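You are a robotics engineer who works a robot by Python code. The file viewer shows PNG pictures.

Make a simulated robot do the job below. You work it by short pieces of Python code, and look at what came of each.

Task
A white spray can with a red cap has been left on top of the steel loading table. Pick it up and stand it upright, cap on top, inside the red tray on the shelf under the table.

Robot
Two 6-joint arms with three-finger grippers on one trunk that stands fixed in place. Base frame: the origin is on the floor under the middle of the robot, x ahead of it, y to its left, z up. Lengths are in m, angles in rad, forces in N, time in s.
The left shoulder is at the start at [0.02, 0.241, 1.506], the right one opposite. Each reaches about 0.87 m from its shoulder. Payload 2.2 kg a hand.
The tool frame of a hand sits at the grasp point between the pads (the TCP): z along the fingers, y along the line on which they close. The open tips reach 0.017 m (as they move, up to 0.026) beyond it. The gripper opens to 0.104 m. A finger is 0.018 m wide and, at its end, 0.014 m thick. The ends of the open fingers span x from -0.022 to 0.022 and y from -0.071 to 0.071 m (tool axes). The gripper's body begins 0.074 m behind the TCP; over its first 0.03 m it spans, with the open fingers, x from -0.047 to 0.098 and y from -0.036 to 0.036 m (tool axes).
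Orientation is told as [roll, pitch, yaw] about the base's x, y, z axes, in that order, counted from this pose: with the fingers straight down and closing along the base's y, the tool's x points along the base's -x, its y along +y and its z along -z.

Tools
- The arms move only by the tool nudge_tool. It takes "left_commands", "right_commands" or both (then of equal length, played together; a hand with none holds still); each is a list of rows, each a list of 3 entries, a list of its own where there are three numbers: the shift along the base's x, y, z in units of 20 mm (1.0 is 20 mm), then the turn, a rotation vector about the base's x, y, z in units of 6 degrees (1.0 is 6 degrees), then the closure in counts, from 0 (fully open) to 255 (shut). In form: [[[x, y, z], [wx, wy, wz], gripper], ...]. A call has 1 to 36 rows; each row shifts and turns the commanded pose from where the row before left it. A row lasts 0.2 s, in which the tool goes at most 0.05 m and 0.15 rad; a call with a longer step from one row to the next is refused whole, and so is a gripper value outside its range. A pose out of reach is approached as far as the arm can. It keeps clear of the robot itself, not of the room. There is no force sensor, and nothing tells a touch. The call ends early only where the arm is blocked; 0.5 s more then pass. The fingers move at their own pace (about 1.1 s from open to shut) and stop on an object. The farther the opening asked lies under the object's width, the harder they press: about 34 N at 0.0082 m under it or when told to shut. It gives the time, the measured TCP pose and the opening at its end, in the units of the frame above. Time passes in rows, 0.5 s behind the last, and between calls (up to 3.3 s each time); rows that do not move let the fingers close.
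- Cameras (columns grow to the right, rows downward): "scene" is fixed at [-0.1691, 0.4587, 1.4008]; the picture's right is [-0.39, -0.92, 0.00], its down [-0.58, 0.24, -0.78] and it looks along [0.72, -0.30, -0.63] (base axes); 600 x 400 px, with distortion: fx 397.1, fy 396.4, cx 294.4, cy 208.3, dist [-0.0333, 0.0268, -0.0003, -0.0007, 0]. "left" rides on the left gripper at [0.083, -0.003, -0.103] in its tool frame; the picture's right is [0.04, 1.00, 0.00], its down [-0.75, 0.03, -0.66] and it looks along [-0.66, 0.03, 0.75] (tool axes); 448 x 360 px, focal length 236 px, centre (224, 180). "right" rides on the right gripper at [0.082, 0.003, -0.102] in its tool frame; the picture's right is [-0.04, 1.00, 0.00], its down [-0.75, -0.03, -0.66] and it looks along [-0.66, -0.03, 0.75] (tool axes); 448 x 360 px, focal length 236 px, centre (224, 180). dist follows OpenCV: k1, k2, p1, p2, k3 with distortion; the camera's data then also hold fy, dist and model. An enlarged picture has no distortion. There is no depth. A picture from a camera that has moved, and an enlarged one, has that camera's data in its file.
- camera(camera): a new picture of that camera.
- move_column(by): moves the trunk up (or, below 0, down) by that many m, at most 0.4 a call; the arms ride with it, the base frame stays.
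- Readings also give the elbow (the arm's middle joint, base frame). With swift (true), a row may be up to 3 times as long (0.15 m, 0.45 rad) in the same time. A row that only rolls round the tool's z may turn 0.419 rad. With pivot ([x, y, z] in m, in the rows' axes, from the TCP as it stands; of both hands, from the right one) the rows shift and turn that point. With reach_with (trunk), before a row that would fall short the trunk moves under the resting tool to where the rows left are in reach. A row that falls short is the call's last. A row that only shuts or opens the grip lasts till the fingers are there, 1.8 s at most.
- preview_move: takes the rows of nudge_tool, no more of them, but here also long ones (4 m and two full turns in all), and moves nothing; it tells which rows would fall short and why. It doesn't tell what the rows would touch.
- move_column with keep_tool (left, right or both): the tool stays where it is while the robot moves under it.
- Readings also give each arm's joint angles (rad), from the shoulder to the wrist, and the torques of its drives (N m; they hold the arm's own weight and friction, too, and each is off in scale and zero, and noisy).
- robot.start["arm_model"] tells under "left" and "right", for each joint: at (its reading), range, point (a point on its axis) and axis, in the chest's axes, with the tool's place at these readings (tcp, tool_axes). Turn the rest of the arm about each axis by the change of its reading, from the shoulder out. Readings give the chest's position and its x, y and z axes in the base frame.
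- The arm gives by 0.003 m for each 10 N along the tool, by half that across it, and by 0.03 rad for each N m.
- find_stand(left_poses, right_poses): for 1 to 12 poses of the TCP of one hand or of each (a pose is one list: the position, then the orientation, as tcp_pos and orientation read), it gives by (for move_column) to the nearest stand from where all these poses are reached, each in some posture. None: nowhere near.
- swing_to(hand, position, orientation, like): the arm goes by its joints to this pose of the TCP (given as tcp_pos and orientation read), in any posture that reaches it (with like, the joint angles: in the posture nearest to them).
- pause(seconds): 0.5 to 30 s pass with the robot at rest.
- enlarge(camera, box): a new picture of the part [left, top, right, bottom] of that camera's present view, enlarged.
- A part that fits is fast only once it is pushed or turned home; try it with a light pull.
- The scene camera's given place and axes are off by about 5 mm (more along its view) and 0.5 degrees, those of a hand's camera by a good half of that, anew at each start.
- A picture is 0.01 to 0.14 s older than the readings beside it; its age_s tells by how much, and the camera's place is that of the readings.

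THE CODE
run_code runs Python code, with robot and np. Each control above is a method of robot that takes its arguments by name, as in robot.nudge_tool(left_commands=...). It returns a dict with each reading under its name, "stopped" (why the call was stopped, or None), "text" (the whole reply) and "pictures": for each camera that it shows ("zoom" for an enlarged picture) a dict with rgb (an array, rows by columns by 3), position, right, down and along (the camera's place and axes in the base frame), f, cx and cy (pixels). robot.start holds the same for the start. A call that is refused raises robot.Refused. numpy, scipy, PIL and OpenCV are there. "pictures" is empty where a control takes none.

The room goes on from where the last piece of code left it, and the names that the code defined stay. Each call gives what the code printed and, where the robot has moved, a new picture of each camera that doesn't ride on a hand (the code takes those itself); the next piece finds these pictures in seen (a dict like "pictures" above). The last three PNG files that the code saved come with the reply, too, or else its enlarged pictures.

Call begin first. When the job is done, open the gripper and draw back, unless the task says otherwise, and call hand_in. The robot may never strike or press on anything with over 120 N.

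Request:
begin()

```text
The code runs in /workdir/runs/start0.
time: 0.0
left_tcp_pos: [0.3673, 0.505, 1.1197]
left_orientation: [0.001, 0.0, -0.001]
left_finger_gap: 0.1038
left_joint angles: [0.0, 0.986, 0.0, 1.754, 0.993, -1.67, 0.154]
left_joint torques: [7.96, 12.6, -0.55, 5.73, -0.03, -0.06, -0.22]
left_elbow: [0.0473, 0.5254, 1.3177]
right_tcp_pos: [0.5147, -0.2411, 1.1172]
right_orientation: [0.001, 0.0, 0.001]
right_finger_gap: 0.104
right_joint angles: [0.513, 0.0, 0.0, 1.496, 0.0, -2.011, 0.0]
right_joint torques: [18.96, 1.14, 0.3, 8.94, -0.16, 0.11, 0.07]
right_elbow: [0.2183, -0.2383, 1.2221]
trunk travel left (down, up): [-0.698, 0.044]
chest position: [0.0012, 0.0001, 1.506]
chest axes: [[1.0, 0.0, -0.0008], [0.0, 1.0, -0.0002], [0.0008, 0.0002, 1.0]]
at 0 s; pictures: scene
```

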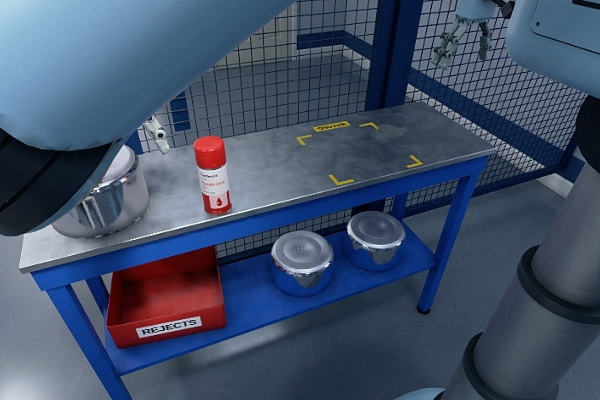

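```python
import json
from PIL import Image
s=robot.start
for k,v in s.items():
    if k not in('pictures',): print(k, v)
print({k:v for k,v in s['pictures']['scene'].items() if k!='rgb'})
for c in ['left','right']:
    r=robot.camera(camera=c)
    p=r['pictures'][c]
    print(c,{k:v for k,v in p.items() if k!='rgb'})
    Image.fromarray(p['rgb']).resize((896,720),Image.LANCZOS).save(f'{c}.png')
r=robot.enlarge(camera='scene',box=[0,100,300,400])
Image.fromarray(r['pictures']['zoom']['rgb']).save('z.png')
print({k:v for k,v in r['pictures']['zoom'].items() if k!='rgb'})
```

```text
stopped None
text time: 0.0
left_tcp_pos: [0.3673, 0.505, 1.1197]
left_orientation: [0.001, 0.0, -0.001]
left_finger_gap: 0.1038
left_joint angles: [0.0, 0.986, 0.0, 1.754, 0.993, -1.67, 0.154]
left_joint torques: [7.96, 12.6, -0.55, 5.73, -0.03, -0.06, -0.22]
left_elbow: [0.0473, 0.5254, 1.3177]
right_tcp_pos: [0.5147, -0.2411, 1.1172]
right_orientation: [0.001, 0.0, 0.001]
right_finger_gap: 0.104
right_joint angles: [0.513, 0.0, 0.0, 1.496, 0.0, -2.011, 0.0]
right_joint torques: [18.96, 1.14, 0.3, 8.94, -0.16, 0.11, 0.07]
right_elbow: [0.2183, -0.2383, 1.2221]
trunk travel left (down, up): [-0.698, 0.044]
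chest position: [0.0012, 0.0001, 1.506]
chest axes: [[1.0, 0.0, -0.0008], [0.0, 1.0, -0.0002], [0.0008, 0.0002, 1.0]]
time 0.0
left_tcp_pos [0.3673, 0.505, 1.1197]
left_orientation [0.001, 0.0, -0.001]
left_finger_gap 0.1038
left_joint angles [0.0, 0.986, 0.0, 1.754, 0.993, -1.67, 0.154]
left_joint torques [7.96, 12.6, -0.55, 5.73, -0.03, -0.06, -0.22]
left_elbow [0.0473, 0.5254, 1.3177]
right_tcp_pos [0.5147, -0.2411, 1.1172]
right_orientation [0.001, 0.0, 0.001]
right_finger_gap 0.104
right_joint angles [0.513, 0.0, 0.0, 1.496, 0.0, -2.011, 0.0]
right_joint torques [18.96, 1.14, 0.3, 8.94, -0.16, 0.11, 0.07]
right_elbow [0.2183, -0.2383, 1.2221]
trunk travel left (down, up) [-0.698, 0.044]
chest position [0.0012, 0.0001, 1.506]
chest axes [[1.0, 0.0, -0.0008], [0.0, 1.0, -0.0002], [0.0008, 0.0002, 1.0]]
arm_model {'left': {'at': [0.00017, 0.98611, 0.0, 1.75371, 0.99379, -1.67098, 0.15289], 'range': [[-1.15192, 2.96706], [-0.40143, 2.56563], [0.0, 0.0], [0.03491, 2.51327], [-2.86234, 2.86234], [-2.00713, 2.00713], [-3.00197, 3.00197]], 'point': [[0.0195, 0.17, 0.0003], [0.0195, 0.2409, 0.0003], [0.0195, 0.3268, -0.0565], [0.05, 0.5272, -0.1891], [0.1552, 0.5367, -0.1954], [0.3671, 0.5041, -0.1736], [0.3671, 0.5041, -0.2286]], 'axis': [[0.0, -1.0, -0.0002], [1.0, 0.0, 0.0005], [0.0, 0.0, 0.0], [0.0004, -0.5518, -0.834], [-0.9833, 0.1517, -0.1008], [-0.1524, -0.9883, -0.0003], [-0.0008, -0.0001, 1.0]], 'slides': [False, False, False, False, False, False, False], 'tcp': [0.3672, 0.5041, -0.3858], 'tool_axes': [[-1.0, 0.0001, -0.0008], [0.0001, 1.0, 0.0001], [0.0008, 0.0001, -1.0]]}, 'right': {'at': [0.514, 0.0, 0.0, 1.49645, 0.0, -2.00992, 0.0], 'range': [[-1.15192, 2.96706], [-0.40143, 2.56563], [0.0, 0.0], [0.03491, 2.51327], [-2.86234, 2.86234], [-2.00713, 2.00713], [-3.00197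, 3.00197]], 'point': [[0.0195, -0.1705, 0.0002], [0.0195, -0.2414, 0.0002], [0.0702, -0.2414, -0.0894], [0.2148, -0.2414, -0.2836], [0.3195, -0.2414, -0.268], [0.5144, -0.2414, -0.1762], [0.5144, -0.2414, -0.2312]], 'axis': [[0.0, -1.0, -0.0002], [-0.8707, 0.0001, -0.4919], [0.0, 0.0, 0.0], [0.0, -1.0, -0.0002], [0.9048, -0.0001, 0.4259], [0.0, -1.0, -0.0001], [0.0009, 0.0001, -1.0]], 'slides': [False, False, False, False, False, False, False], 'tcp': [0.5146, -0.2414, -0.3884], 'tool_axes': [[-1.0, 0.0001, -0.0009], [0.0001, 1.0, 0.0001], [0.0009, 0.0001, -1.0]]}}
{'position': array([-0.1691,  0.4587,  1.4008]), 'right': array([-0.3869, -0.9221,  0.    ]), 'down': array([-0.5775,  0.2423, -0.7796]), 'along': array([ 0.7189, -0.3016, -0.6262]), 'f': 397.1, 'cx': 294.4, 'cy': 208.3, 'fy': 396.4, 'dist': array([-0.0333,  0.0268, -0.0003, -0.0007,  0.    ]), 'model': 'radial', 'age_s': 0.053}
left {'position': array([0.2859, 0.5006, 1.2217]), 'right': array([-3.900e-02,  9.992e-01,  8.000e-04]), 'down': array([0.7545, 0.0289, 0.6556]), 'along': array([ 0.6551,  0.0262, -0.7551]), 'f': 236.1, 'cx': 224.0, 'cy': 180.0, 'age_s': 0.045}
right {'position': array([ 0.4342, -0.2388,  1.2189]), 'right': array([4.100e-02, 9.992e-01, 6.000e-04]), 'down': array([ 0.7541, -0.0313,  0.656 ]), 'along': array([ 0.6555, -0.0264, -0.7548]), 'f': 236.1, 'cx': 224.0, 'cy': 180.0, 'age_s': 0.04}
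{'position': array([-0.1691,  0.4587,  1.4008]), 'right': array([-0.3869, -0.9221,  0.    ]), 'down': array([-0.5775,  0.2423, -0.7796]), 'along': array([ 0.7189, -0.3016, -0.6262]), 'f': 518.3, 'cx': 420.4, 'cy': 142.7, 'age_s': 0.053}
at 0 s; pictures: left.png, right.png, z.png
```

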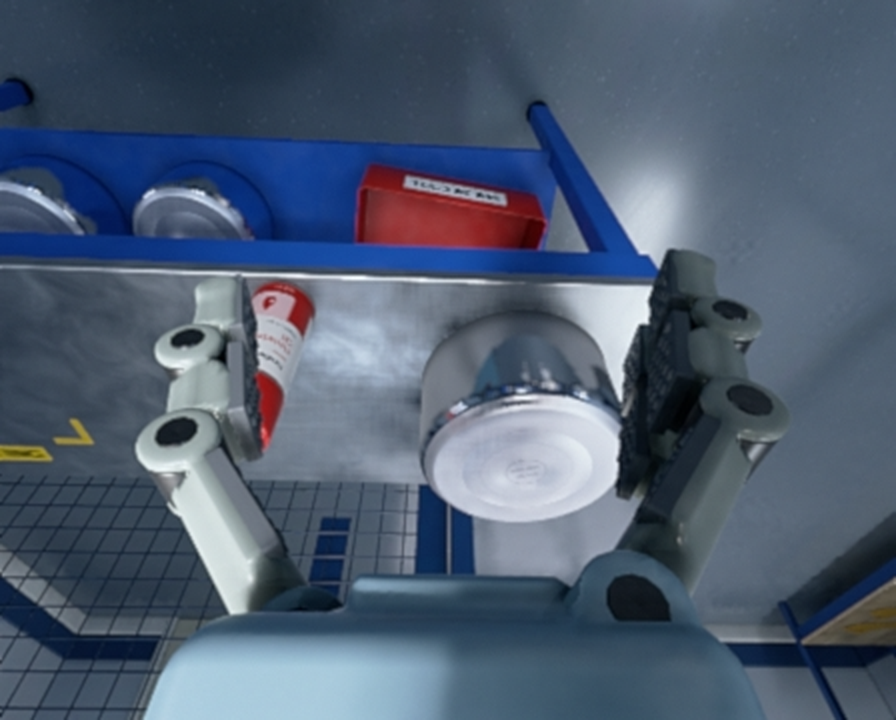

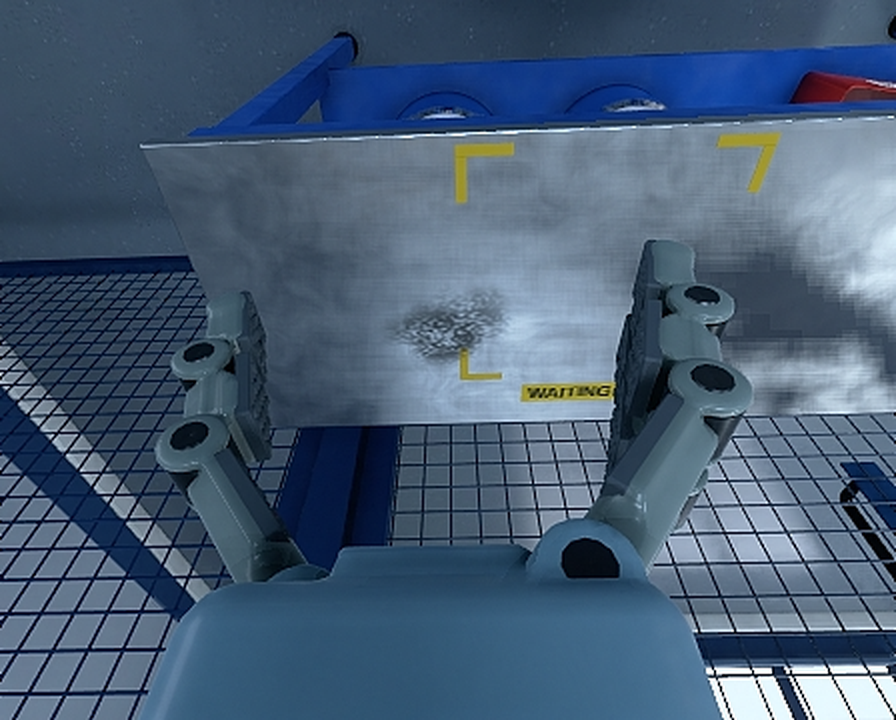

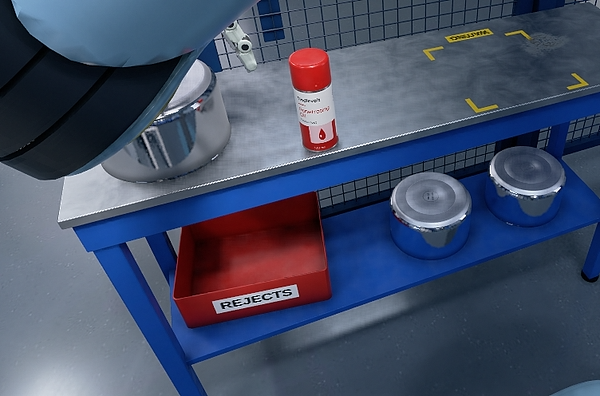

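```python
import cv2
from scipy.spatial.transform import Rotation as Rot
np.set_printoptions(precision=4,suppress=True)
def ray(p,u,v):
    if 'dist' in p and p.get('dist') is not None:
        K=np.array([[p['f'],0,p['cx']],[0,p.get('fy',p['f']),p['cy']],[0,0,1.]])
        x,y=cv2.undistortPoints(np.array([[[u,v]]],float),K,np.array(p['dist'],float))[0,0]
    else:
        x=(u-p['cx'])/p['f']; y=(v-p['cy'])/p.get('fy',p['f'])
    d=np.array(p['along'])+x*np.array(p['right'])+y*np.array(p['down'])
    return np.array(p['position']),d/np.linalg.norm(d)
def hit(p,u,v,z,ax=2):
    o,d=ray(p,u,v); return o+d*(z-o[ax])/d[ax]
def tri(*obs):
    A=np.zeros((3,3));b=np.zeros(3);rs=[]
    for p,u,v in obs:
        o,d=ray(p,u,v);M=np.eye(3)-np.outer(d,d);A+=M;b+=M@o;rs.append((o,M))
    X=np.linalg.solve(A,b)
    return X,[round(float(np.linalg.norm(M@(X-o))),4) for o,M in rs]
def proj(p,X):
    d=np.array(X)-p['position'];x=d@p['right']/(d@p['along']);y=d@p['down']/(d@p['along'])
    if 'dist' in p:
        k1,k2,p1,p2,k3=p['dist'];r2=x*x+y*y;s=1+k1*r2+k2*r2*r2
        x,y=x*s+2*p1*x*y+p2*(r2+2*x*x),y*s+p1*(r2+2*y*y)+2*p2*x*y
    return np.array([p['cx']+p['f']*x,p['cy']+p.get('fy',p['f'])*y])
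def zoom(cam,box,name=None):
    p=robot.enlarge(camera=cam,box=box)['pictures']['zoom']
    if name: Image.fromarray(p['rgb']).save(name)
    print(name,p['rgb'].shape,p['f'],p['cx'],p['cy'])
    return p
S0=s['pictures']['scene']
L0=robot.camera(camera='left')['pictures']['left'];R0=robot.camera(camera='right')['pictures']['right']
Z1=zoom('scene',[140,125,290,225],'z1.png')
Z2=zoom('scene',[10,220,280,400],'z2.png')
Z3=zoom('left',[110,40,340,230],'z3.png')
```

```text
z1.png (396, 600, 3) 1562.3 613.5 329.6
z2.png (396, 600, 3) 862.7 627.3 -25.6
z3.png (360, 448, 3) 447.3 222.1 265.3
at 0 s; pictures: z1.png, z2.png, z3.png
```

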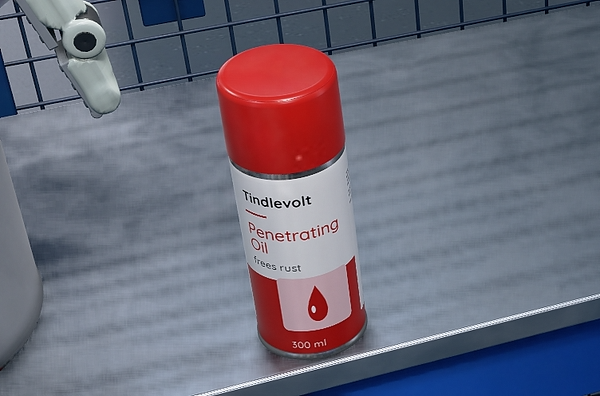

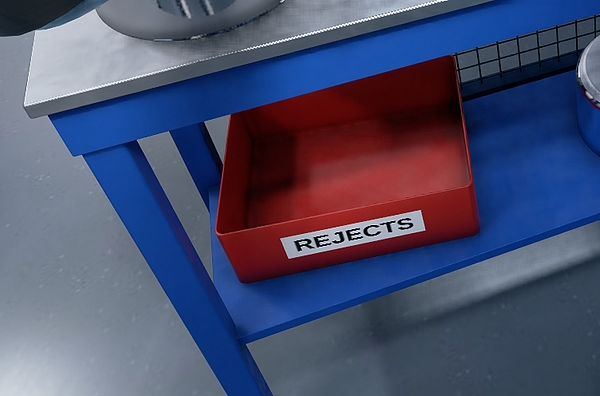

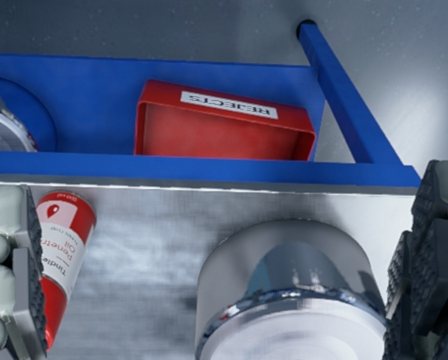

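```python
print('marker nr',tri((S0,421,163),(R0,457/2,146/2)))
print('marker nl',tri((S0,338,185),(R0,778/2,134/2)))
print('corner fr',tri((S0,497,149),(R0,141/2,145/2)))
print('tray rim front right',tri((Z2,471,184),(Z3,138,100)))
print('tray rim front left',tri((Z2,217,234),(Z3,316,132)))
print('tray bottom front right',tri((Z2,479,233),(Z3,148,81)))
print('tray bottom front left',tri((Z2,241,283),(Z3,306,108)))
print('label TL',tri((Z2,280,238),(Z3,278,119)))
print('label TR',tri((Z2,422,209),(Z3,180,101)))
print('label BL',tri((Z2,288,259),(Z3,276,108)))
print('label BR',tri((Z2,425,230),(Z3,182,91)))
print('drop',tri((Z1,318,305),(Z3,53,210)))
print('300ml',tri((Z1,310,344),(Z3,65,197)))
print('shelf/leg',tri((Z2,241,340),(Z3,312,67)))
```

```text
marker nr (array([ 0.5602, -0.2342,  0.8062]), [0.0031, 0.0031])
marker nl (array([0.5608, 0.0292, 0.8034]), [0.001, 0.001])
corner fr (array([ 0.548 , -0.5018,  0.7996]), [0.0003, 0.0003])
tray rim front right (array([0.5775, 0.3706, 0.4626]), [0.0011, 0.0011])
tray rim front left (array([0.6212, 0.6837, 0.4672]), [0.0025, 0.0025])
tray bottom front right (array([0.588 , 0.3709, 0.3378]), [0.0007, 0.0007])
tray bottom front left (array([0.6222, 0.6834, 0.3556]), [0.0039, 0.0039])
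label TL (array([0.6159, 0.6183, 0.4289]), [0.0019, 0.0019])
label TR (array([0.5897, 0.439 , 0.4285]), [0.0009, 0.0009])
label BL (array([0.6122, 0.6184, 0.3866]), [0.0022, 0.0022])
label BR (array([0.5868, 0.4408, 0.3867]), [0.0019, 0.0019])
drop (array([0.5378, 0.3444, 0.8579]), [0.0017, 0.0017])
300ml (array([0.5371, 0.3511, 0.8336]), [0.0001, 0.0001])
shelf/leg (array([0.5508, 0.6894, 0.3363]), [0.0073, 0.0073])
at 0 s; pictures: none, as the robot has not moved
```

```python
from scipy.optimize import least_squares
AM=robot.start['arm_model']
R_base=np.diag([-1.,1,-1])
def ori2R(o): return Rot.from_euler('xyz',o).as_matrix()@R_base
def R2ori(R): return Rot.from_matrix(R@R_base.T).as_euler('xyz')
def fk(side,q,chest=np.array([0.0012,0.0001,1.506]),C=np.eye(3)):
    m=AM[side];R=np.eye(3);t=np.zeros(3);pts=[]
    for i in range(7):
        p=np.array(m['point'][i]);a=np.array(m['axis'][i])
        pts.append(R@p+t)
        if np.linalg.norm(a)<.5: continue
        Ri=Rot.from_rotvec(a/np.linalg.norm(a)*(q[i]-m['at'][i])).as_matrix()
        t=t+R@(p-Ri@p);R=R@Ri
    tcp=R@np.array(m['tcp'])+t
    T=R@np.array(m['tool_axes']).T
    return C@tcp+chest,C@T,[C@p+chest for p in pts]
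IDX=[0,1,3,4,5,6]
def ik(side,P,R,q0,chest,C=np.eye(3)):
    rg=np.array(AM[side]['range'])[IDX]
    def f(x):
        q=np.zeros(7);q[IDX]=x;p,T,_=fk(side,q,chest,C)
        return np.r_[p-P,0.3*Rot.from_matrix(T@R.T).as_rotvec()]
    x0=np.clip(np.array(q0)[IDX],rg[:,0]+1e-3,rg[:,1]-1e-3)
    r=least_squares(f,x0,bounds=(rg[:,0],rg[:,1]),max_nfev=60)
    q=np.zeros(7);q[IDX]=r.x
    return q,np.linalg.norm(r.fun)
def allik(side,P,R,chest,n=14):
    rg=np.array(AM[side]['range']);out=[];rs=np.random.RandomState(0)
    for i in range(n):
        q,e=ik(side,P,R,rs.uniform(rg[:,0],rg[:,1]+1e-9),chest)
        if e<1e-3 and not any(np.abs(q-o).max()<.05 for o in out): out.append(q)
    return out
def toolR(pitch,yaw,camup=True):
    p=np.radians(pitch);y=np.radians(yaw)
    z=np.array([np.cos(p)*np.cos(y),np.cos(p)*np.sin(y),-np.sin(p)])
    x=np.array([np.sin(p)*np.cos(y),np.sin(p)*np.sin(y),np.cos(p)])
    if not camup: x=-x
    return np.c_[x,np.cross(z,x),z]
print(R2ori(toolR(90,0,False)))
for name,P,pit,yaw,hs in [('grasp',[0.565,0.335,0.94],25,0,[1.5,1.35,1.2]),('enter',[0.62,0.5,0.58],5,10,[1.0,0.9,0.81]),('place',[0.68,0.5,0.48],25,10,[1.0,0.9,0.81])]:
  for h in hs:
    ch=np.array([0,0,h])
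    for q in allik('left',np.array(P),toolR(pit,yaw),ch):
        print(name,h,q.round(2),'elbow',fk('left',q,ch)[2][3].round(3))
print(robot.find_stand(left_poses=[[0.68,0.5,0.48]+list(R2ori(toolR(25,10)))])['text'])
```

```text
[0. 0. 0.]
grasp 1.5 [ 0.11  0.18  0.    1.09 -2.15  0.11 -0.83] elbow [0.088 0.304 1.168]
grasp 1.5 [ 0.11  0.18  0.    1.09  0.98 -0.11  2.32] elbow [0.088 0.303 1.168]
grasp 1.2 [ 0.13  0.41  0.    2.02  0.26 -0.99 -2.93] elbow [0.089 0.379 0.892]
enter 1.0 [ 0.24  0.43  0.    1.03  0.15  0.17 -2.87] elbow [0.122 0.385 0.704]
enter 0.9 [ 0.16  0.55  0.    1.41 -0.13 -0.14 -2.46] elbow [0.097 0.421 0.617]
enter 0.81 [ 0.18  0.67  0.    1.63  0.07 -0.37 -2.55] elbow [0.097 0.455 0.552]
place 0.9 [ 0.48  0.42  0.    0.92 -2.56  0.32 -0.23] elbow [0.192 0.38  0.636]
place 0.9 [ 0.48  0.42  0.    0.92  0.58 -0.32  2.91] elbow [0.192 0.38  0.636]
place 0.81 [ 0.45  0.49  0.    1.23 -2.72  0.58  0.02] elbow [0.179 0.403 0.551]
by: -0.6
at 0 s; pictures: scene
```

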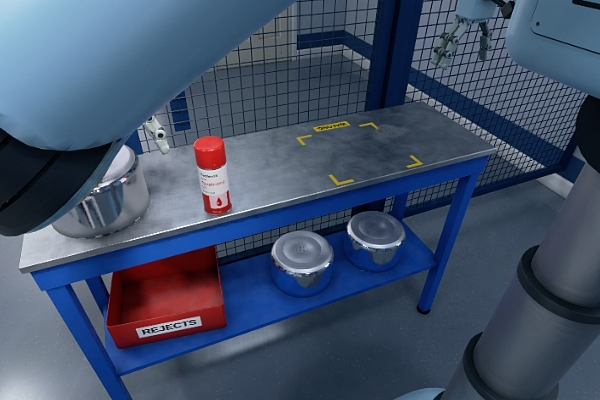

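```python
last={'r':robot.start}
def st(r,pr=True):
    last['r']=r
    if pr:
        print('stopped',r['stopped'],'t',r['time'])
        for sd in ['left','right']:
            print(sd,r[sd+'_tcp_pos'],r[sd+'_orientation'],'gap',r[sd+'_finger_gap'],'q',r[sd+'_joint angles'],'elb',r[sd+'_elbow'])
        print('tau',r['left_joint torques'],'chest',r['chest position'],r['chest axes'][0],r['trunk travel left (down, up)'])
    return r
grip={'left':0,'right':0}
def rows_to(side,P,R=None,step=0.03,astep=0.1,g=None,frm=None):
    r=last['r']
    if frm is None: p0=np.array(r[side+'_tcp_pos']);R0_=ori2R(r[side+'_orientation'])
    else: p0,R0_=frm
    if R is None: R=R0_
    d=np.array(P)-p0;w=Rot.from_matrix(R@R0_.T).as_rotvec()
    n=max(1,int(np.ceil(max(np.linalg.norm(d)/step,np.linalg.norm(w)/astep))))
    g=grip[side] if g is None else g
    return [[list(map(float,d/n/0.02)),list(map(float,w/n/np.radians(6))),g] for _ in range(n)]
def go(side,P,R=None,step=0.03,astep=0.1,pr=True):
    rows=rows_to(side,P,R,step,astep)
    for i in range(0,len(rows),36):
        r=robot.nudge_tool(**{side+'_commands':rows[i:i+36]})
        if r['stopped']: print(r['text']);break
    return st(r,pr)
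def shot(cam,name=None,sc=2):
    p=robot.camera(camera=cam)['pictures'][cam]
    if name: Image.fromarray(p['rgb']).resize((p['rgb'].shape[1]*sc,p['rgb'].shape[0]*sc),Image.LANCZOS).save(name)
    return p
go('left',[0.36,0.335,1.08])
L1=shot('left','a.png')
go('left',[0.36,0.335,1.0],ori2R([0,-0.15,0]))
L2=shot('left','b.png')
```

```text
stopped None t 1.9
left [0.3603, 0.3356, 1.08] [0.001, 0.0, -0.001] gap 0.1038 q [0.031, 0.394, 0.0, 1.988, 0.431, -1.984, 0.171] elb [0.0586, 0.3715, 1.1908]
right [0.5146, -0.2408, 1.1174] [-0.001, 0.0, 0.001] gap 0.104 q [0.513, 0.0, 0.0, 1.497, 0.0, -2.011, 0.0] elb [0.2183, -0.2383, 1.2221]
tau [7.77, 4.62, -0.76, 8.3, 0.07, 0.05, -0.26] chest [-0.0011, 0.0004, 1.5055] [1.0, 0.0, -0.0008] [-0.698, 0.044]
stopped None t 2.9
left [0.3598, 0.3337, 0.9993] [0.004, -0.144, -0.003] gap 0.1038 q [-0.115, 0.344, 0.0, 1.887, 0.33, -1.606, 0.101] elb [0.0144, 0.3579, 1.1829]
right [0.5144, -0.2415, 1.1173] [0.001, 0.0, 0.001] gap 0.104 q [0.513, 0.0, 0.0, 1.497, 0.0, -2.011, 0.0] elb [0.2183, -0.2383, 1.2221]
tau [5.62, 4.17, -0.81, 9.54, -0.12, 0.22, -0.21] chest [0.0015, 0.0005, 1.505] [1.0, 0.0, -0.0008] [-0.698, 0.044]
at 3 s; pictures: scene, a.png, b.png
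```

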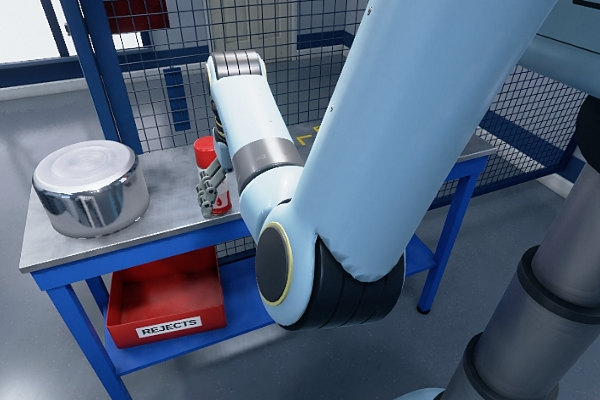

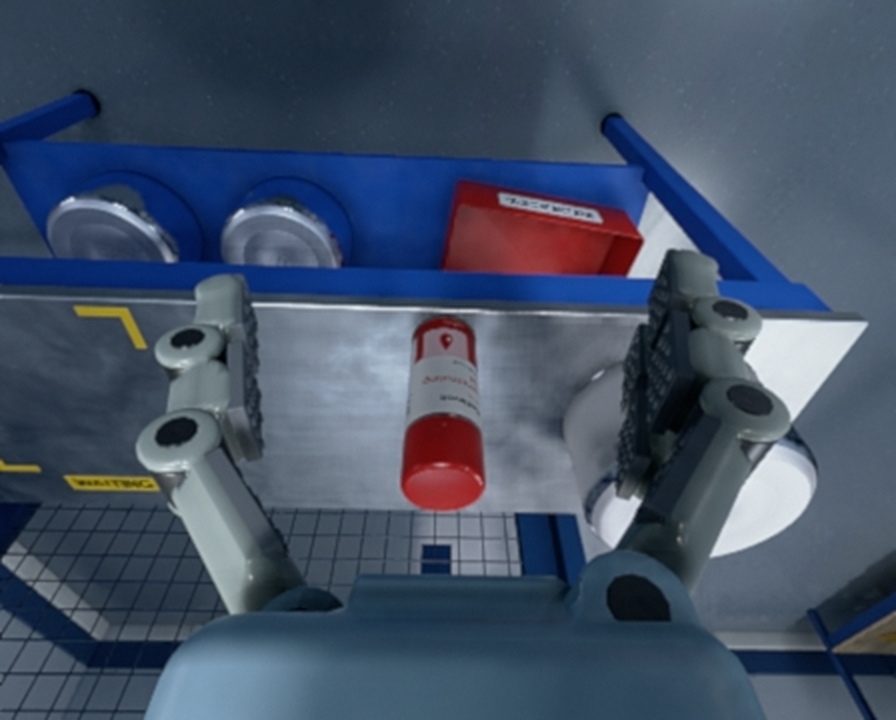

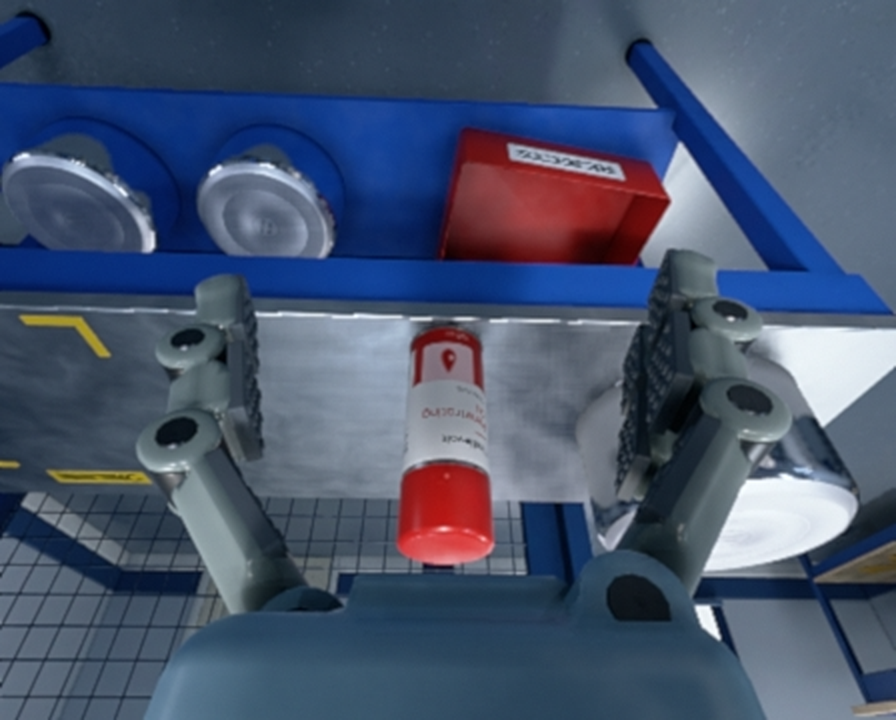

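```python
def zoomb(cam,box,name,sc=2):
    p=robot.enlarge(camera=cam,box=box)['pictures']['zoom']
    Image.fromarray(p['rgb']).resize((p['rgb'].shape[1]*sc,p['rgb'].shape[0]*sc),Image.LANCZOS).save(name)
    return p
Z4=zoomb('left',[140,150,310,290],'a.png')
Z5=zoomb('left',[200,10,380,170],'b.png')
go('left',[0.36,0.56,1.0],ori2R([0,-0.15,-0.5]))
L3=shot('left','c.png')
```

```text
stopped None t 5.0
left [0.3599, 0.5613, 1.0007] [-0.009, -0.157, -0.498] gap 0.1038 q [-0.093, 0.904, 0.0, 1.395, 1.03, -1.25, -0.665] elb [0.0317, 0.5112, 1.2924]
right [0.5138, -0.2411, 1.1154] [0.001, 0.0, 0.001] gap 0.104 q [0.513, 0.0, 0.0, 1.497, 0.0, -2.011, 0.0] elb [0.2183, -0.2383, 1.2221]
tau [6.72, 14.09, -0.95, 5.3, 0.13, 0.09, -0.28] chest [0.0015, 0.0002, 1.505] [1.0, 0.0, -0.0008] [-0.698, 0.044]
at 5 s; pictures: scene, a.png, b.png, c.png
```

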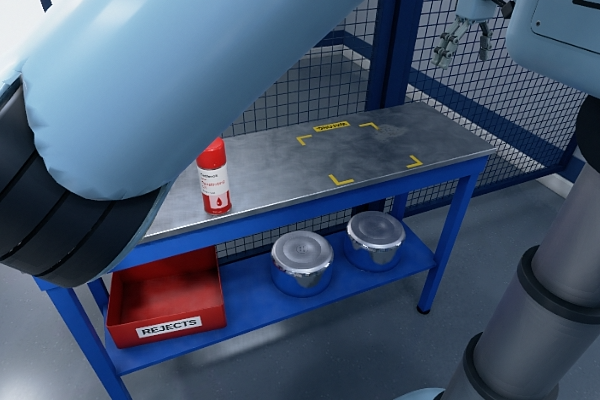

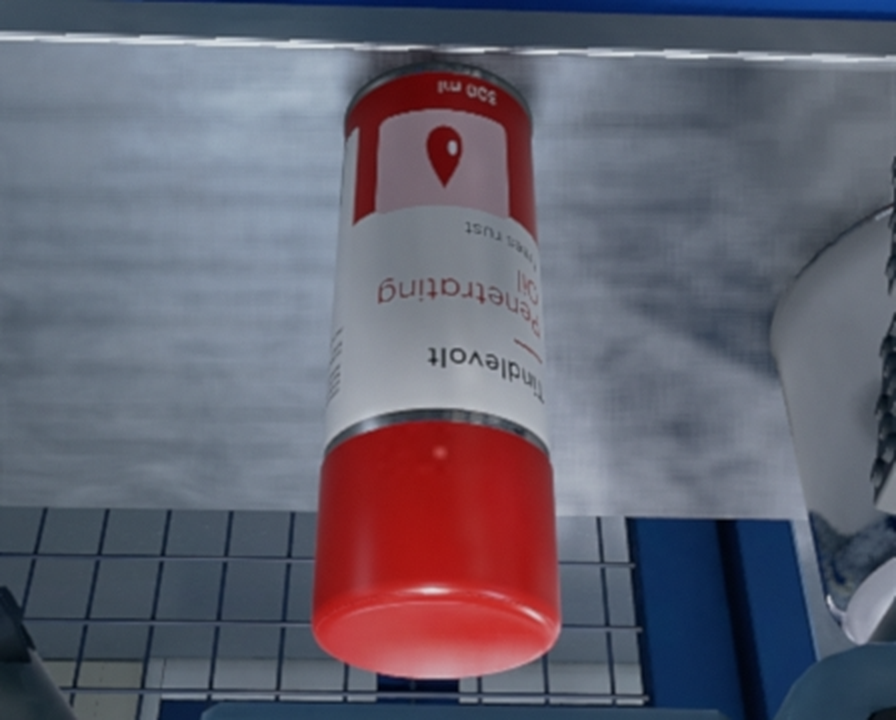

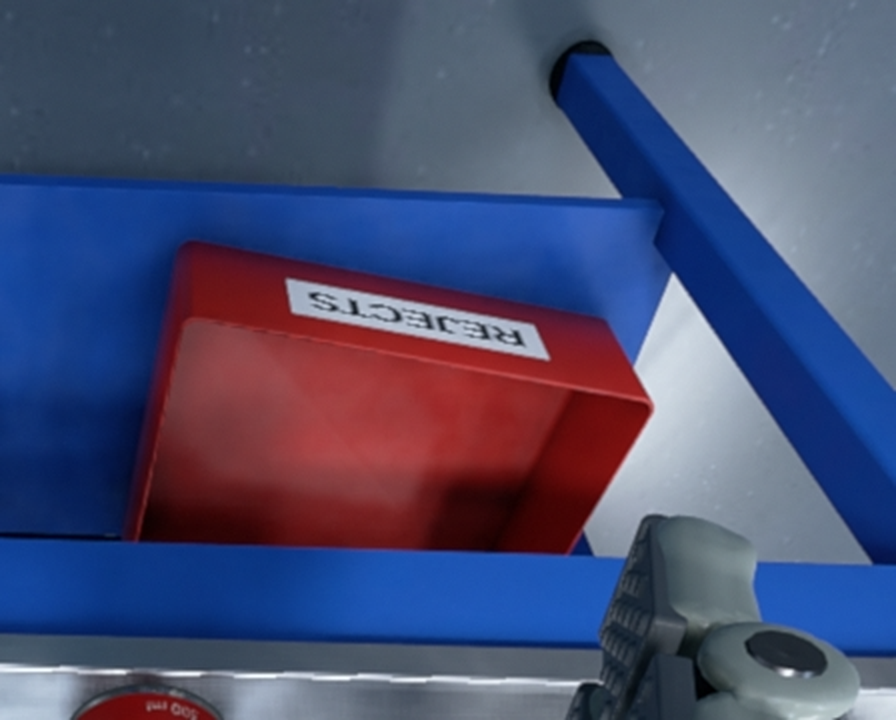

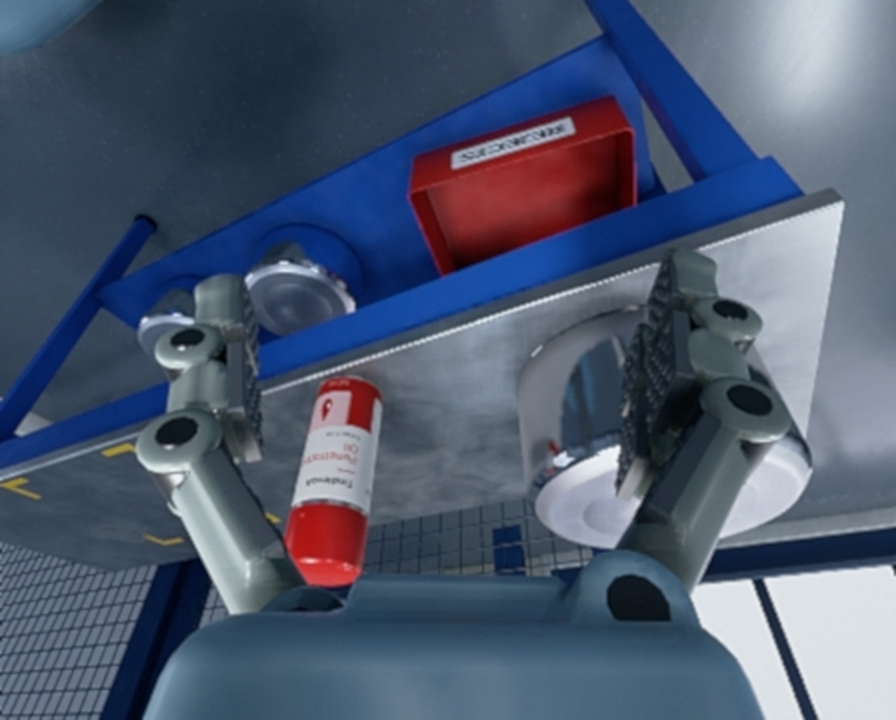

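```python
Z6=zoomb('left',[90,170,250,300],'a.png')
Z7=zoomb('left',[190,0,440,200],'b.png')
def h(p,u,v): return (p,(u+.5)/2-.5,(v+.5)/2-.5)
print('table FL top',tri(h(L1,867,321),h(L3,844,202),(Z2,24,105)))
print('table FL top (hand only)',tri(h(L1,867,321),h(L3,844,202)))
print('apron FL bot',tri(h(L1,803,284),h(L2,859,275),h(L3,771,156)))
print('apron FL bot',tri(h(L2,859,275),h(L3,771,156),(Z2,73,157)))
print('drop tip',tri(h(Z4,445,186),h(L3,324,421),(Z1,316,285)))
```

```text
table FL top (array([0.538 , 0.7563, 0.8091]), [0.0055, 0.002, 0.0067])
table FL top (hand only) (array([0.5402, 0.7596, 0.8014]), [0.0019, 0.0019])
apron FL bot (array([0.5507, 0.7498, 0.7153]), [0.0015, 0.0014, 0.0004])
apron FL bot (array([0.5513, 0.7497, 0.7196]), [0.0026, 0.0031, 0.0053])
drop tip (array([0.5478, 0.3406, 0.8602]), [0.0016, 0.0028, 0.0043])
at 5 s; pictures: a.png, b.png
```

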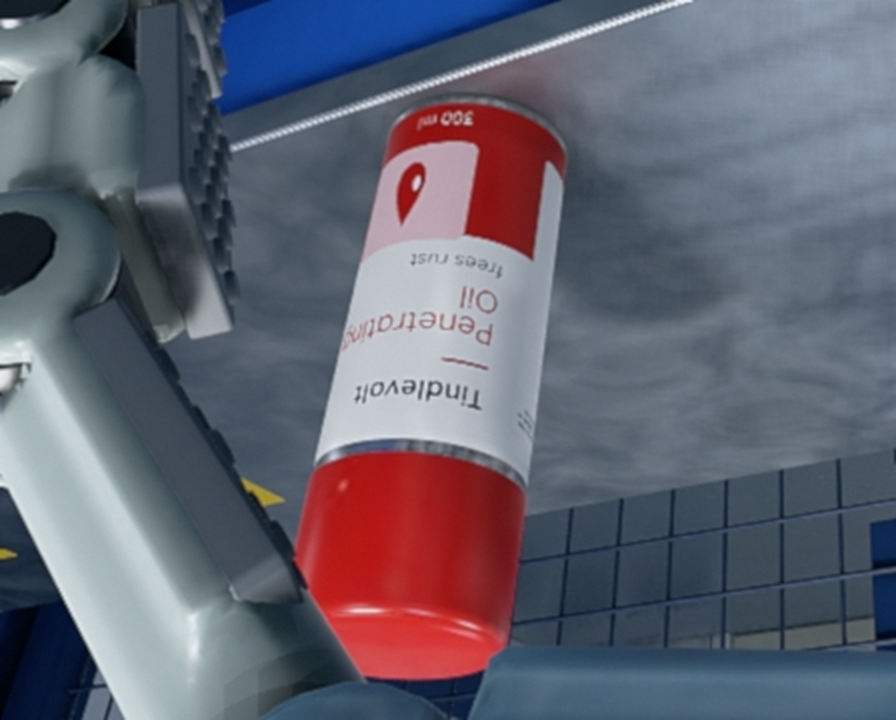

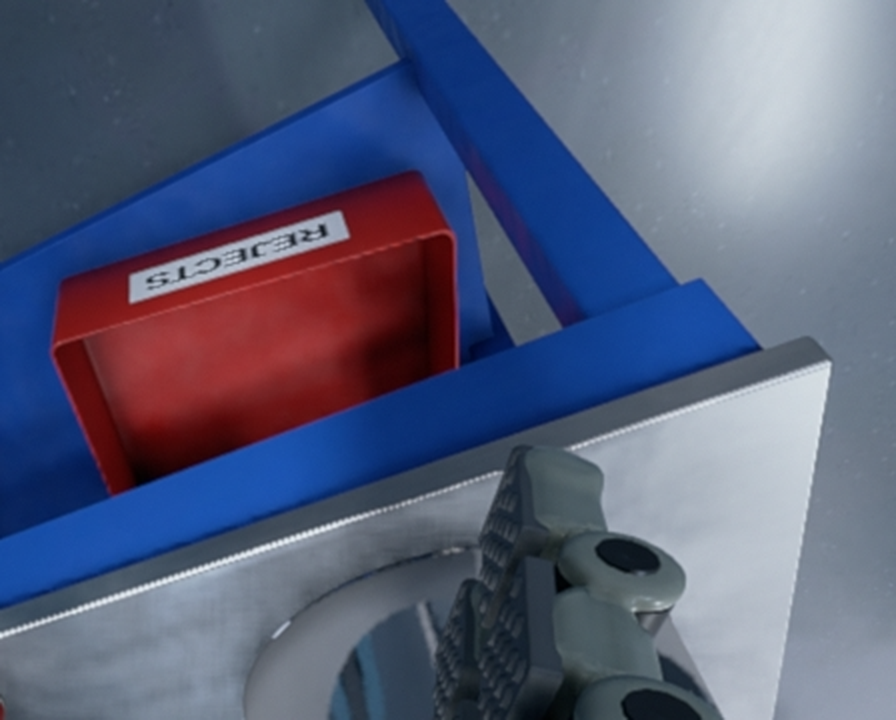

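```python
print('drop tip',tri(h(Z4,445,186),h(Z6,402,226)))
print('drop hl',tri(h(Z4,453,147),h(Z6,416,183)))
print('t',tri(h(Z4,432,357),h(Z6,360,395)))
print('dot',tri(h(Z4,440,452),h(Z6,343,485)))
print('label a',tri(h(Z5,285,278),h(Z7,130,275)))
print('label b',tri(h(Z5,292,313),h(Z7,129,304)))
print('label c',tri(h(Z5,534,325),h(Z7,341,211)))
print('label d',tri(h(Z5,550,361),h(Z7,350,238)))
print('rim FR',tri(h(Z5,185,320),h(Z7,54,347)))
print('rim FL',tri(h(Z5,653,404),h(Z7,453,233)))
print('bot FR',tri(h(Z5,185,242),h(Z7,62,280)))
print('bot FL',tri(h(Z5,606,319),h(Z7,418,172)))
print('shelf',tri(h(Z5,662,210),h(Z7,410,66)))
def circ_res(p,u,v,cx,cy,r,z):
    X=hit(p,u,v,z);o=p['position']
    th=np.linspace(0,2*np.pi,1440)
    C=np.c_[cx+r*np.cos(th),cy+r*np.sin(th),np.full_like(th,z)]
    d=C-o;uu=p['cx']+p['f']*(d@p['right'])/(d@p['along']);vv=p['cy']+p['f']*(d@p['down'])/(d@p['along'])
    return np.min(np.hypot(uu-u,vv-v))/p['f']*0.35
def sil_res(p,u,v,cx,cy,r):
    o,d=ray(p,u,v);n=np.array([-d[1],d[0]]);n/=np.linalg.norm(n)
    return abs(n@(np.array([cx,cy])-o[:2]))-r
sil=[h(Z4,345,140),h(Z4,335,290),h(Z4,325,440),h(Z4,533,130),h(Z4,541,290),h(Z4,550,440),h(Z6,385,145),h(Z6,350,300),h(Z6,316,455),h(Z6,566,170),h(Z6,547,320),h(Z6,530,470)]
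bot=[h(Z4,440,61),h(Z4,380,76),h(Z4,500,78),h(Z6,465,93),h(Z6,420,100),h(Z6,530,108)]
capb=[h(Z4,440,421),h(Z4,370,430),h(Z4,510,431),h(Z6,420,453),h(Z6,350,456),h(Z6,490,468)]
top=[h(Z4,437,679),h(Z4,360,667),h(Z4,515,668),h(Z6,415,679),h(Z6,470,675)]
def f(x):
    cx,cy,r,z0,z1,z2=x
    return [sil_res(*o,cx,cy,r) for o in sil]+[circ_res(*o,cx,cy,r,z0) for o in bot]+[circ_res(*o,cx,cy,r,z1) for o in capb]+[circ_res(*o,cx,cy,r-0.003,z2) for o in top]
rr=least_squares(f,[0.575,0.335,0.03,0.81,0.94,0.99],diff_step=1e-3)
print(rr.x,np.array(rr.fun).round(4))
```

```text
drop tip (array([0.5469, 0.3404, 0.8588]), [0.0002, 0.0002])
drop hl (array([0.5466, 0.3429, 0.843 ]), [0.0005, 0.0005])
t (array([0.5483, 0.3371, 0.9169]), [0.0005, 0.0005])
dot (array([0.5471, 0.3393, 0.9453]), [0.0005, 0.0005])
label a (array([0.6067, 0.4354, 0.3353]), [0.001, 0.001])
label b (array([0.6054, 0.4356, 0.3896]), [0.0009, 0.0009])
label c (array([0.6347, 0.6225, 0.3351]), [0.0006, 0.0006])
label d (array([0.6352, 0.6223, 0.3854]), [0.001, 0.001])
rim FR (array([0.604 , 0.3629, 0.4076]), [0.0009, 0.0009])
rim FL (array([0.6531, 0.6952, 0.409 ]), [0.0002, 0.0002])
bot FR (array([0.6013, 0.3648, 0.2944]), [0.0016, 0.0016])
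bot FL (array([0.6494, 0.6921, 0.2949]), [0.0008, 0.0008])
shelf (array([0.5672, 0.7024, 0.2962]), [0.0003, 0.0003])
[0.5794 0.3395 0.0323 0.8055 0.9365 0.9959] [ 0.0001 -0.0003 -0.0005  0.0002 -0.0004 -0.0004  0.0017  0.0011  0.0002
 -0.0006 -0.0006  0.0001  0.0003  0.0005  0.0006  0.0002  0.0006  0.0001
  0.0007  0.0006  0.0001  0.0003  0.0002  0.0006  0.0058  0.0001  0.0003
  0.001   0.0055]
at 5 s; pictures: none, as the robot has not moved
```

```python
for nm,uv in [('FR',(471,184)),('FL',(217,234)),('BR',(455,56))]: print(nm,hit(Z2,*uv,0.42))
for name,P,pit,hs in [('grasp',[0.579,0.34,0.918],30,[1.5,1.35,1.2]),('out',[0.42,0.40,0.96],30,[1.5,1.35]),('enter0',[0.47,0.42,0.55],15,[1.0,0.9,0.81]),('enter',[0.70,0.5,0.55],20,[1.0,0.9,0.81]),('place',[0.74,0.5,0.41],30,[0.9,0.81])]:
  for yaw in [-25,0,35]:
   for hh in hs:
    ch=np.array([0,0,hh])
    for q in allik('left',np.array(P),toolR(pit,yaw),ch,8):
        print(name,yaw,hh,q.round(2),'elbow',fk('left',q,ch)[2][3].round(2))
```

```text
FR [0.611  0.3677 0.42  ]
FL [0.6617 0.6978 0.42  ]
BR [0.87   0.3263 0.42  ]
grasp -25 1.5 [ 0.35  0.3   0.    0.69 -1.46  0.6  -1.71] elbow [0.16 0.34 1.2 ]
grasp -25 1.5 [ 0.35  0.3   0.    0.69  1.68 -0.6   1.43] elbow [0.16 0.34 1.2 ]
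grasp -25 1.35 [ 0.15  0.43  0.    1.42 -2.03  0.72 -0.81] elbow [0.1  0.39 1.05]
grasp -25 1.35 [ 0.15  0.43  0.    1.42  1.11 -0.72  2.33] elbow [0.1  0.39 1.05]
grasp -25 1.2 [ 0.21  0.61  0.    1.77 -2.16  0.95 -0.36] elbow [0.11 0.44 0.93]
grasp -25 1.2 [ 0.21  0.61  0.    1.77  0.98 -0.95  2.78] elbow [0.11 0.44 0.93]
grasp 0 1.5 [ 0.2   0.18  0.    0.95 -2.27  0.16 -0.73] elbow [0.12 0.3  1.18]
grasp 0 1.5 [ 0.2   0.18  0.    0.95  0.87 -0.16  2.42] elbow [0.12 0.3  1.18]
grasp 0 1.2 [ 0.18  0.39  0.    1.93 -2.85  1.04  0.16] elbow [0.11 0.37 0.89]
grasp 0 1.2 [ 0.18  0.39  0.    1.93  0.29 -1.04 -2.99] elbow [0.11 0.37 0.89]
grasp 35 1.5 [ 0.31 -0.01  0.    0.84 -1.27 -0.56 -1.6 ] elbow [0.15 0.24 1.18]
grasp 35 1.5 [ 0.31 -0.01  0.    0.84  1.88  0.56  1.54] elbow [0.15 0.24 1.18]
grasp 35 1.35 [ 0.18 -0.02  0.    1.51  2.42  0.87  0.85] elbow [0.11 0.24 1.02]
grasp 35 1.35 [ 0.18 -0.02  0.    1.51 -0.73 -0.87 -2.3 ] elbow [0.11 0.24 1.02]
grasp 35 1.2 [ 0.28 -0.02  0.    1.85  2.57  1.23  0.53] elbow [0.14 0.23 0.88]
grasp 35 1.2 [ 0.28 -0.02  0.    1.85 -0.57 -1.23 -2.61] elbow [0.14 0.23 0.88]
out -25 1.5 [-0.26  0.58  0.    1.39 -1.3   0.5  -1.47] elbow [-0.02  0.43  1.21]
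out -25 1.5 [-0.26  0.58  0.    1.39  1.84 -0.5   1.67] elbow [-0.02  0.43  1.21]
out -25 1.35 [-0.5   1.04  0.    1.88 -1.64  0.24 -0.63] elbow [-0.04  0.54  1.18]
out -25 1.35 [-0.5   1.04  0.    1.89  1.5  -0.24  2.51] elbow [-0.04  0.54  1.18]
out 0 1.5 [-0.33  0.44  0.    1.57 -2.7   0.19 -0.01] elbow [-0.05  0.39  1.2 ]
out 0 1.35 [-0.48  0.81  0.    2.07  0.06 -0.52 -2.39] elbow [-0.06  0.49  1.13]
out 35 1.5 [-0.25  0.15  0.    1.6   2.31  0.65  1.21] elbow [-0.03  0.29  1.16]
out 35 1.5 [-0.25  0.15  0.    1.6  -0.83 -0.65 -1.93] elbow [-0.03  0.29  1.16]
out 35 1.35 [-0.28  0.26  0.    2.1   2.65  1.04  0.87] elbow [-0.04  0.33  1.02]
out 35 1.35 [-0.28  0.26  0.    2.1  -0.49 -1.04 -2.27] elbow [-0.04  0.33  1.02]
enter0 -25 1.0 [-0.2   0.67  0.    1.4  -0.82  0.53 -1.78] elbow [-0.    0.45  0.73]
enter0 -25 1.0 [-0.2   0.67  0.    1.4   2.32 -0.53  1.36] elbow [-0.    0.45  0.73]
enter0 -25 0.9 [-0.34  0.95  0.    1.72 -0.73  0.3  -1.58] elbow [-0.02  0.52  0.7 ]
enter0 -25 0.9 [-0.34  0.95  0.    1.72  2.41 -0.3   1.56] elbow [-0.02  0.52  0.7 ]
enter0 0 1.0 [-0.29  0.53  0.    1.62 -0.47 -0.03 -2.15] elbow [-0.04  0.41  0.71]
enter0 0 1.0 [-0.29  0.53  0.    1.62  2.68  0.03  0.99] elbow [-0.04  0.41  0.71]
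enter0 0 0.9 [-0.38  0.77  0.    1.94  2.86  0.3   1.04] elbow [-0.04  0.48  0.66]
enter0 0 0.9 [-0.38  0.77  0.    1.94 -0.27 -0.3  -2.11] elbow [-0.04  0.48  0.66]
enter0 0 0.81 [-0.46  1.18  0.    2.16  2.77  0.54  1.49] elbow [-0.01  0.56  0.68]
enter0 0 0.81 [-0.46  1.18  0.    2.16 -0.37 -0.54 -1.65] elbow [-0.01  0.56  0.68]
enter0 35 1.0 [-0.18  0.18  0.    1.66  2.07  0.64  1.36] elbow [-0.01  0.3   0.66]
enter0 35 1.0 [-0.18  0.18  0.    1.66 -1.07 -0.64 -1.78] elbow [-0.01  0.3   0.66]
enter0 35 0.9 [-0.19  0.25  0.    1.98  2.39  0.85  1.02] elbow [-0.01  0.33  0.57]
enter0 35 0.9 [-0.19  0.25  0.    1.98 -0.75 -0.85 -2.12] elbow [-0.01  0.33  0.57]
enter0 35 0.81 [-0.12  0.35  0.    2.2   2.59  1.09  0.84] elbow [0.01 0.36 0.49]
enter0 35 0.81 [-0.12  0.35  0.    2.2  -0.55 -1.09 -2.3 ] elbow [0.01 0.36 0.49]
enter -25 0.81 [ 0.77  0.62  0.    0.77 -1.63  0.95 -1.22] elbow [0.24 0.44 0.63]
enter -25 0.81 [ 0.77  0.62  0.    0.77  1.51 -0.95  1.92] elbow [0.24 0.44 0.63]
enter 0 0.9 [ 0.53  0.49  0.    0.97 -2.07  0.43 -0.71] elbow [0.2  0.4  0.65]
enter 0 0.9 [ 0.53  0.49  0.    0.97  1.07 -0.43  2.44] elbow [0.2  0.4  0.65]
enter 0 0.81 [ 0.54  0.57  0.    1.21 -2.32  0.61 -0.34] elbow [0.19 0.42 0.58]
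enter 0 0.81 [ 0.54  0.57  0.    1.21  0.82 -0.61  2.8 ] elbow [0.19 0.42 0.58]
enter 35 1.0 [0.71 0.23 0.   0.46 1.75 0.37 1.72] elbow [0.26 0.32 0.77]
enter 35 1.0 [ 0.71  0.23  0.    0.46 -1.39 -0.37 -1.42] elbow [0.26 0.32 0.77]
enter 35 0.9 [0.57 0.28 0.   1.03 2.53 0.61 0.92] elbow [0.22 0.33 0.64]
enter 35 0.9 [ 0.57  0.28  0.    1.03 -0.61 -0.61 -2.22] elbow [0.22 0.33 0.64]
enter 35 0.81 [0.59 0.31 0.   1.26 2.73 0.82 0.69] elbow [0.23 0.35 0.56]
enter 35 0.81 [ 0.59  0.31  0.    1.26 -0.41 -0.82 -2.45] elbow [0.23 0.35 0.56]
place 35 0.81 [0.9  0.24 0.   0.39 2.43 0.44 1.02] elbow [0.3  0.32 0.63]
place 35 0.81 [ 0.9   0.24  0.    0.39 -0.72 -0.44 -2.12] elbow [0.3  0.32 0.63]
at 5 s; pictures: none, as the robot has not moved
```

```python
ch=np.array(last['r']['chest position'])
Rr=toolR(55,55,False)
q,e=ik('right',np.array([0.39,-0.15,1.14]),Rr,last['r']['right_joint angles'],ch);print(q,e)
rows=rows_to('right',[0.39,-0.15,1.14],Rr)
print(robot.preview_move(right_commands=rows)['text'])
Pt=np.array([0.42,0.30,1.08]);Rt=toolR(35,30)
qt,e=ik('left',Pt,Rt,[0,0.2,0,1.6,-0.7,-0.7,-2.1],ch);print(qt,e)
q0=np.array(last['r']['left_joint angles'])
for a in np.linspace(0,1,9):
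    p,T,pts=fk('left',q0+(qt-q0)*a,ch);print(p,T[:,2],pts[5])
```

```text
[-0.0314  0.0466  0.      2.1968  0.5407 -1.7451 -0.7383] 5.600529426496901e-09
every row is in reach
[-0.2893 -0.1268  0.      2.057  -0.6034 -0.9164 -2.5558] 2.036368841698757e-11
[0.3605 0.5607 1.0007] [ 0.1341 -0.0817 -0.9876] [0.3321 0.578  1.2102]
[0.3663 0.5177 0.9707] [ 0.1804 -0.0261 -0.9833] [0.3281 0.5232 1.1794]
[0.3752 0.4736 0.9532] [ 0.2514  0.0252 -0.9676] [0.322  0.4682 1.1585]
[0.3863 0.4303 0.9481] [ 0.3393  0.0737 -0.9378] [0.3144 0.4147 1.1472]
[0.3982 0.3902 0.9554] [ 0.435   0.1228 -0.892 ] [0.3059 0.3641 1.1447]
[0.4092 0.3554 0.974 ] [ 0.529   0.1774 -0.8299] [0.297  0.3178 1.1501]
[0.4176 0.328  1.0024] [ 0.6117  0.2418 -0.7533] [0.2878 0.2767 1.1623]
[0.4217 0.3094 1.0386] [ 0.6742  0.319  -0.6661] [0.2786 0.2417 1.1799]
[0.42 0.3  1.08] [ 0.7094  0.4096 -0.5736] [0.2695 0.2131 1.2017]
at 5 s; pictures: scene
```

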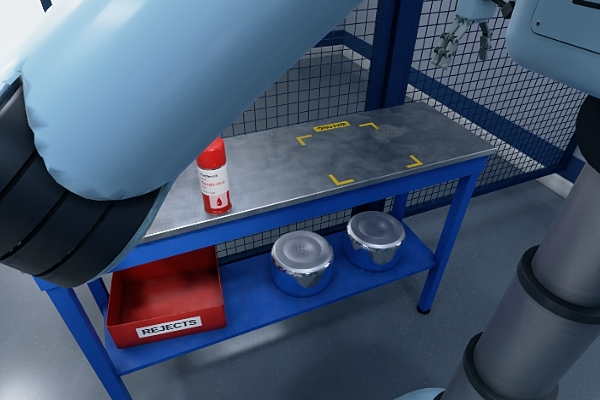

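```python
go('right',[0.39,-0.15,1.14],Rr,pr=False)
def path_rows(side,poses,g=None,step=0.03,astep=0.1):
    r=last['r'];frm=(np.array(r[side+'_tcp_pos']),ori2R(r[side+'_orientation']));rows=[]
    for P,R in poses:
        rows+=rows_to(side,P,R,step,astep,g,frm);frm=(np.array(P),R)
    return rows
def run(side,rows,pr=True):
    for i in range(0,len(rows),36):
        r=robot.nudge_tool(**{side+'_commands':rows[i:i+36]})
        if r['stopped']: print(r['text']);break
    return st(r,pr)
Pt=np.array([0.41,0.33,1.0])
qt,e=ik('left',Pt,Rt,qt,ch);print(qt,e)
poses=[]
for a in np.linspace(0,1,9)[1:]:
    p,T,pts=fk('left',q0+(qt-q0)*a,ch);p[2]=max(p[2],1.0);poses.append((p,T))
rows=path_rows('left',poses);print(len(rows))
pv=robot.preview_move(left_commands=rows)['text'];print(pv)
if pv.startswith('every row'):
    run('left',rows)
    L4=shot('left','a.png');R1=shot('right','b.png')
```

```text
[-0.3118  0.0066  0.      1.8277 -0.6493 -0.7393 -2.3038] 1.4602207041778661e-08
27
every row is in reach
stopped None t 13.8
left [0.4106, 0.3295, 0.9995] [-0.001, 0.961, -2.624] gap 0.1038 q [-0.307, 0.005, 0.0, 1.824, -0.651, -0.735, -2.307] elb [-0.0553, 0.2421, 1.1704]
right [0.3912, -0.1503, 1.1415] [0.004, -0.613, 0.956] gap 0.104 q [-0.024, 0.049, 0.0, 2.19, 0.546, -1.744, -0.733] elb [0.0439, -0.2586, 1.1622]
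tau [3.89, -1.24, -0.88, 10.17, -0.73, 0.88, -0.17] chest [0.0014, 0.0006, 1.505] [1.0, 0.0, -0.0007] [-0.698, 0.044]
at 14 s; pictures: scene, a.png, b.png
```

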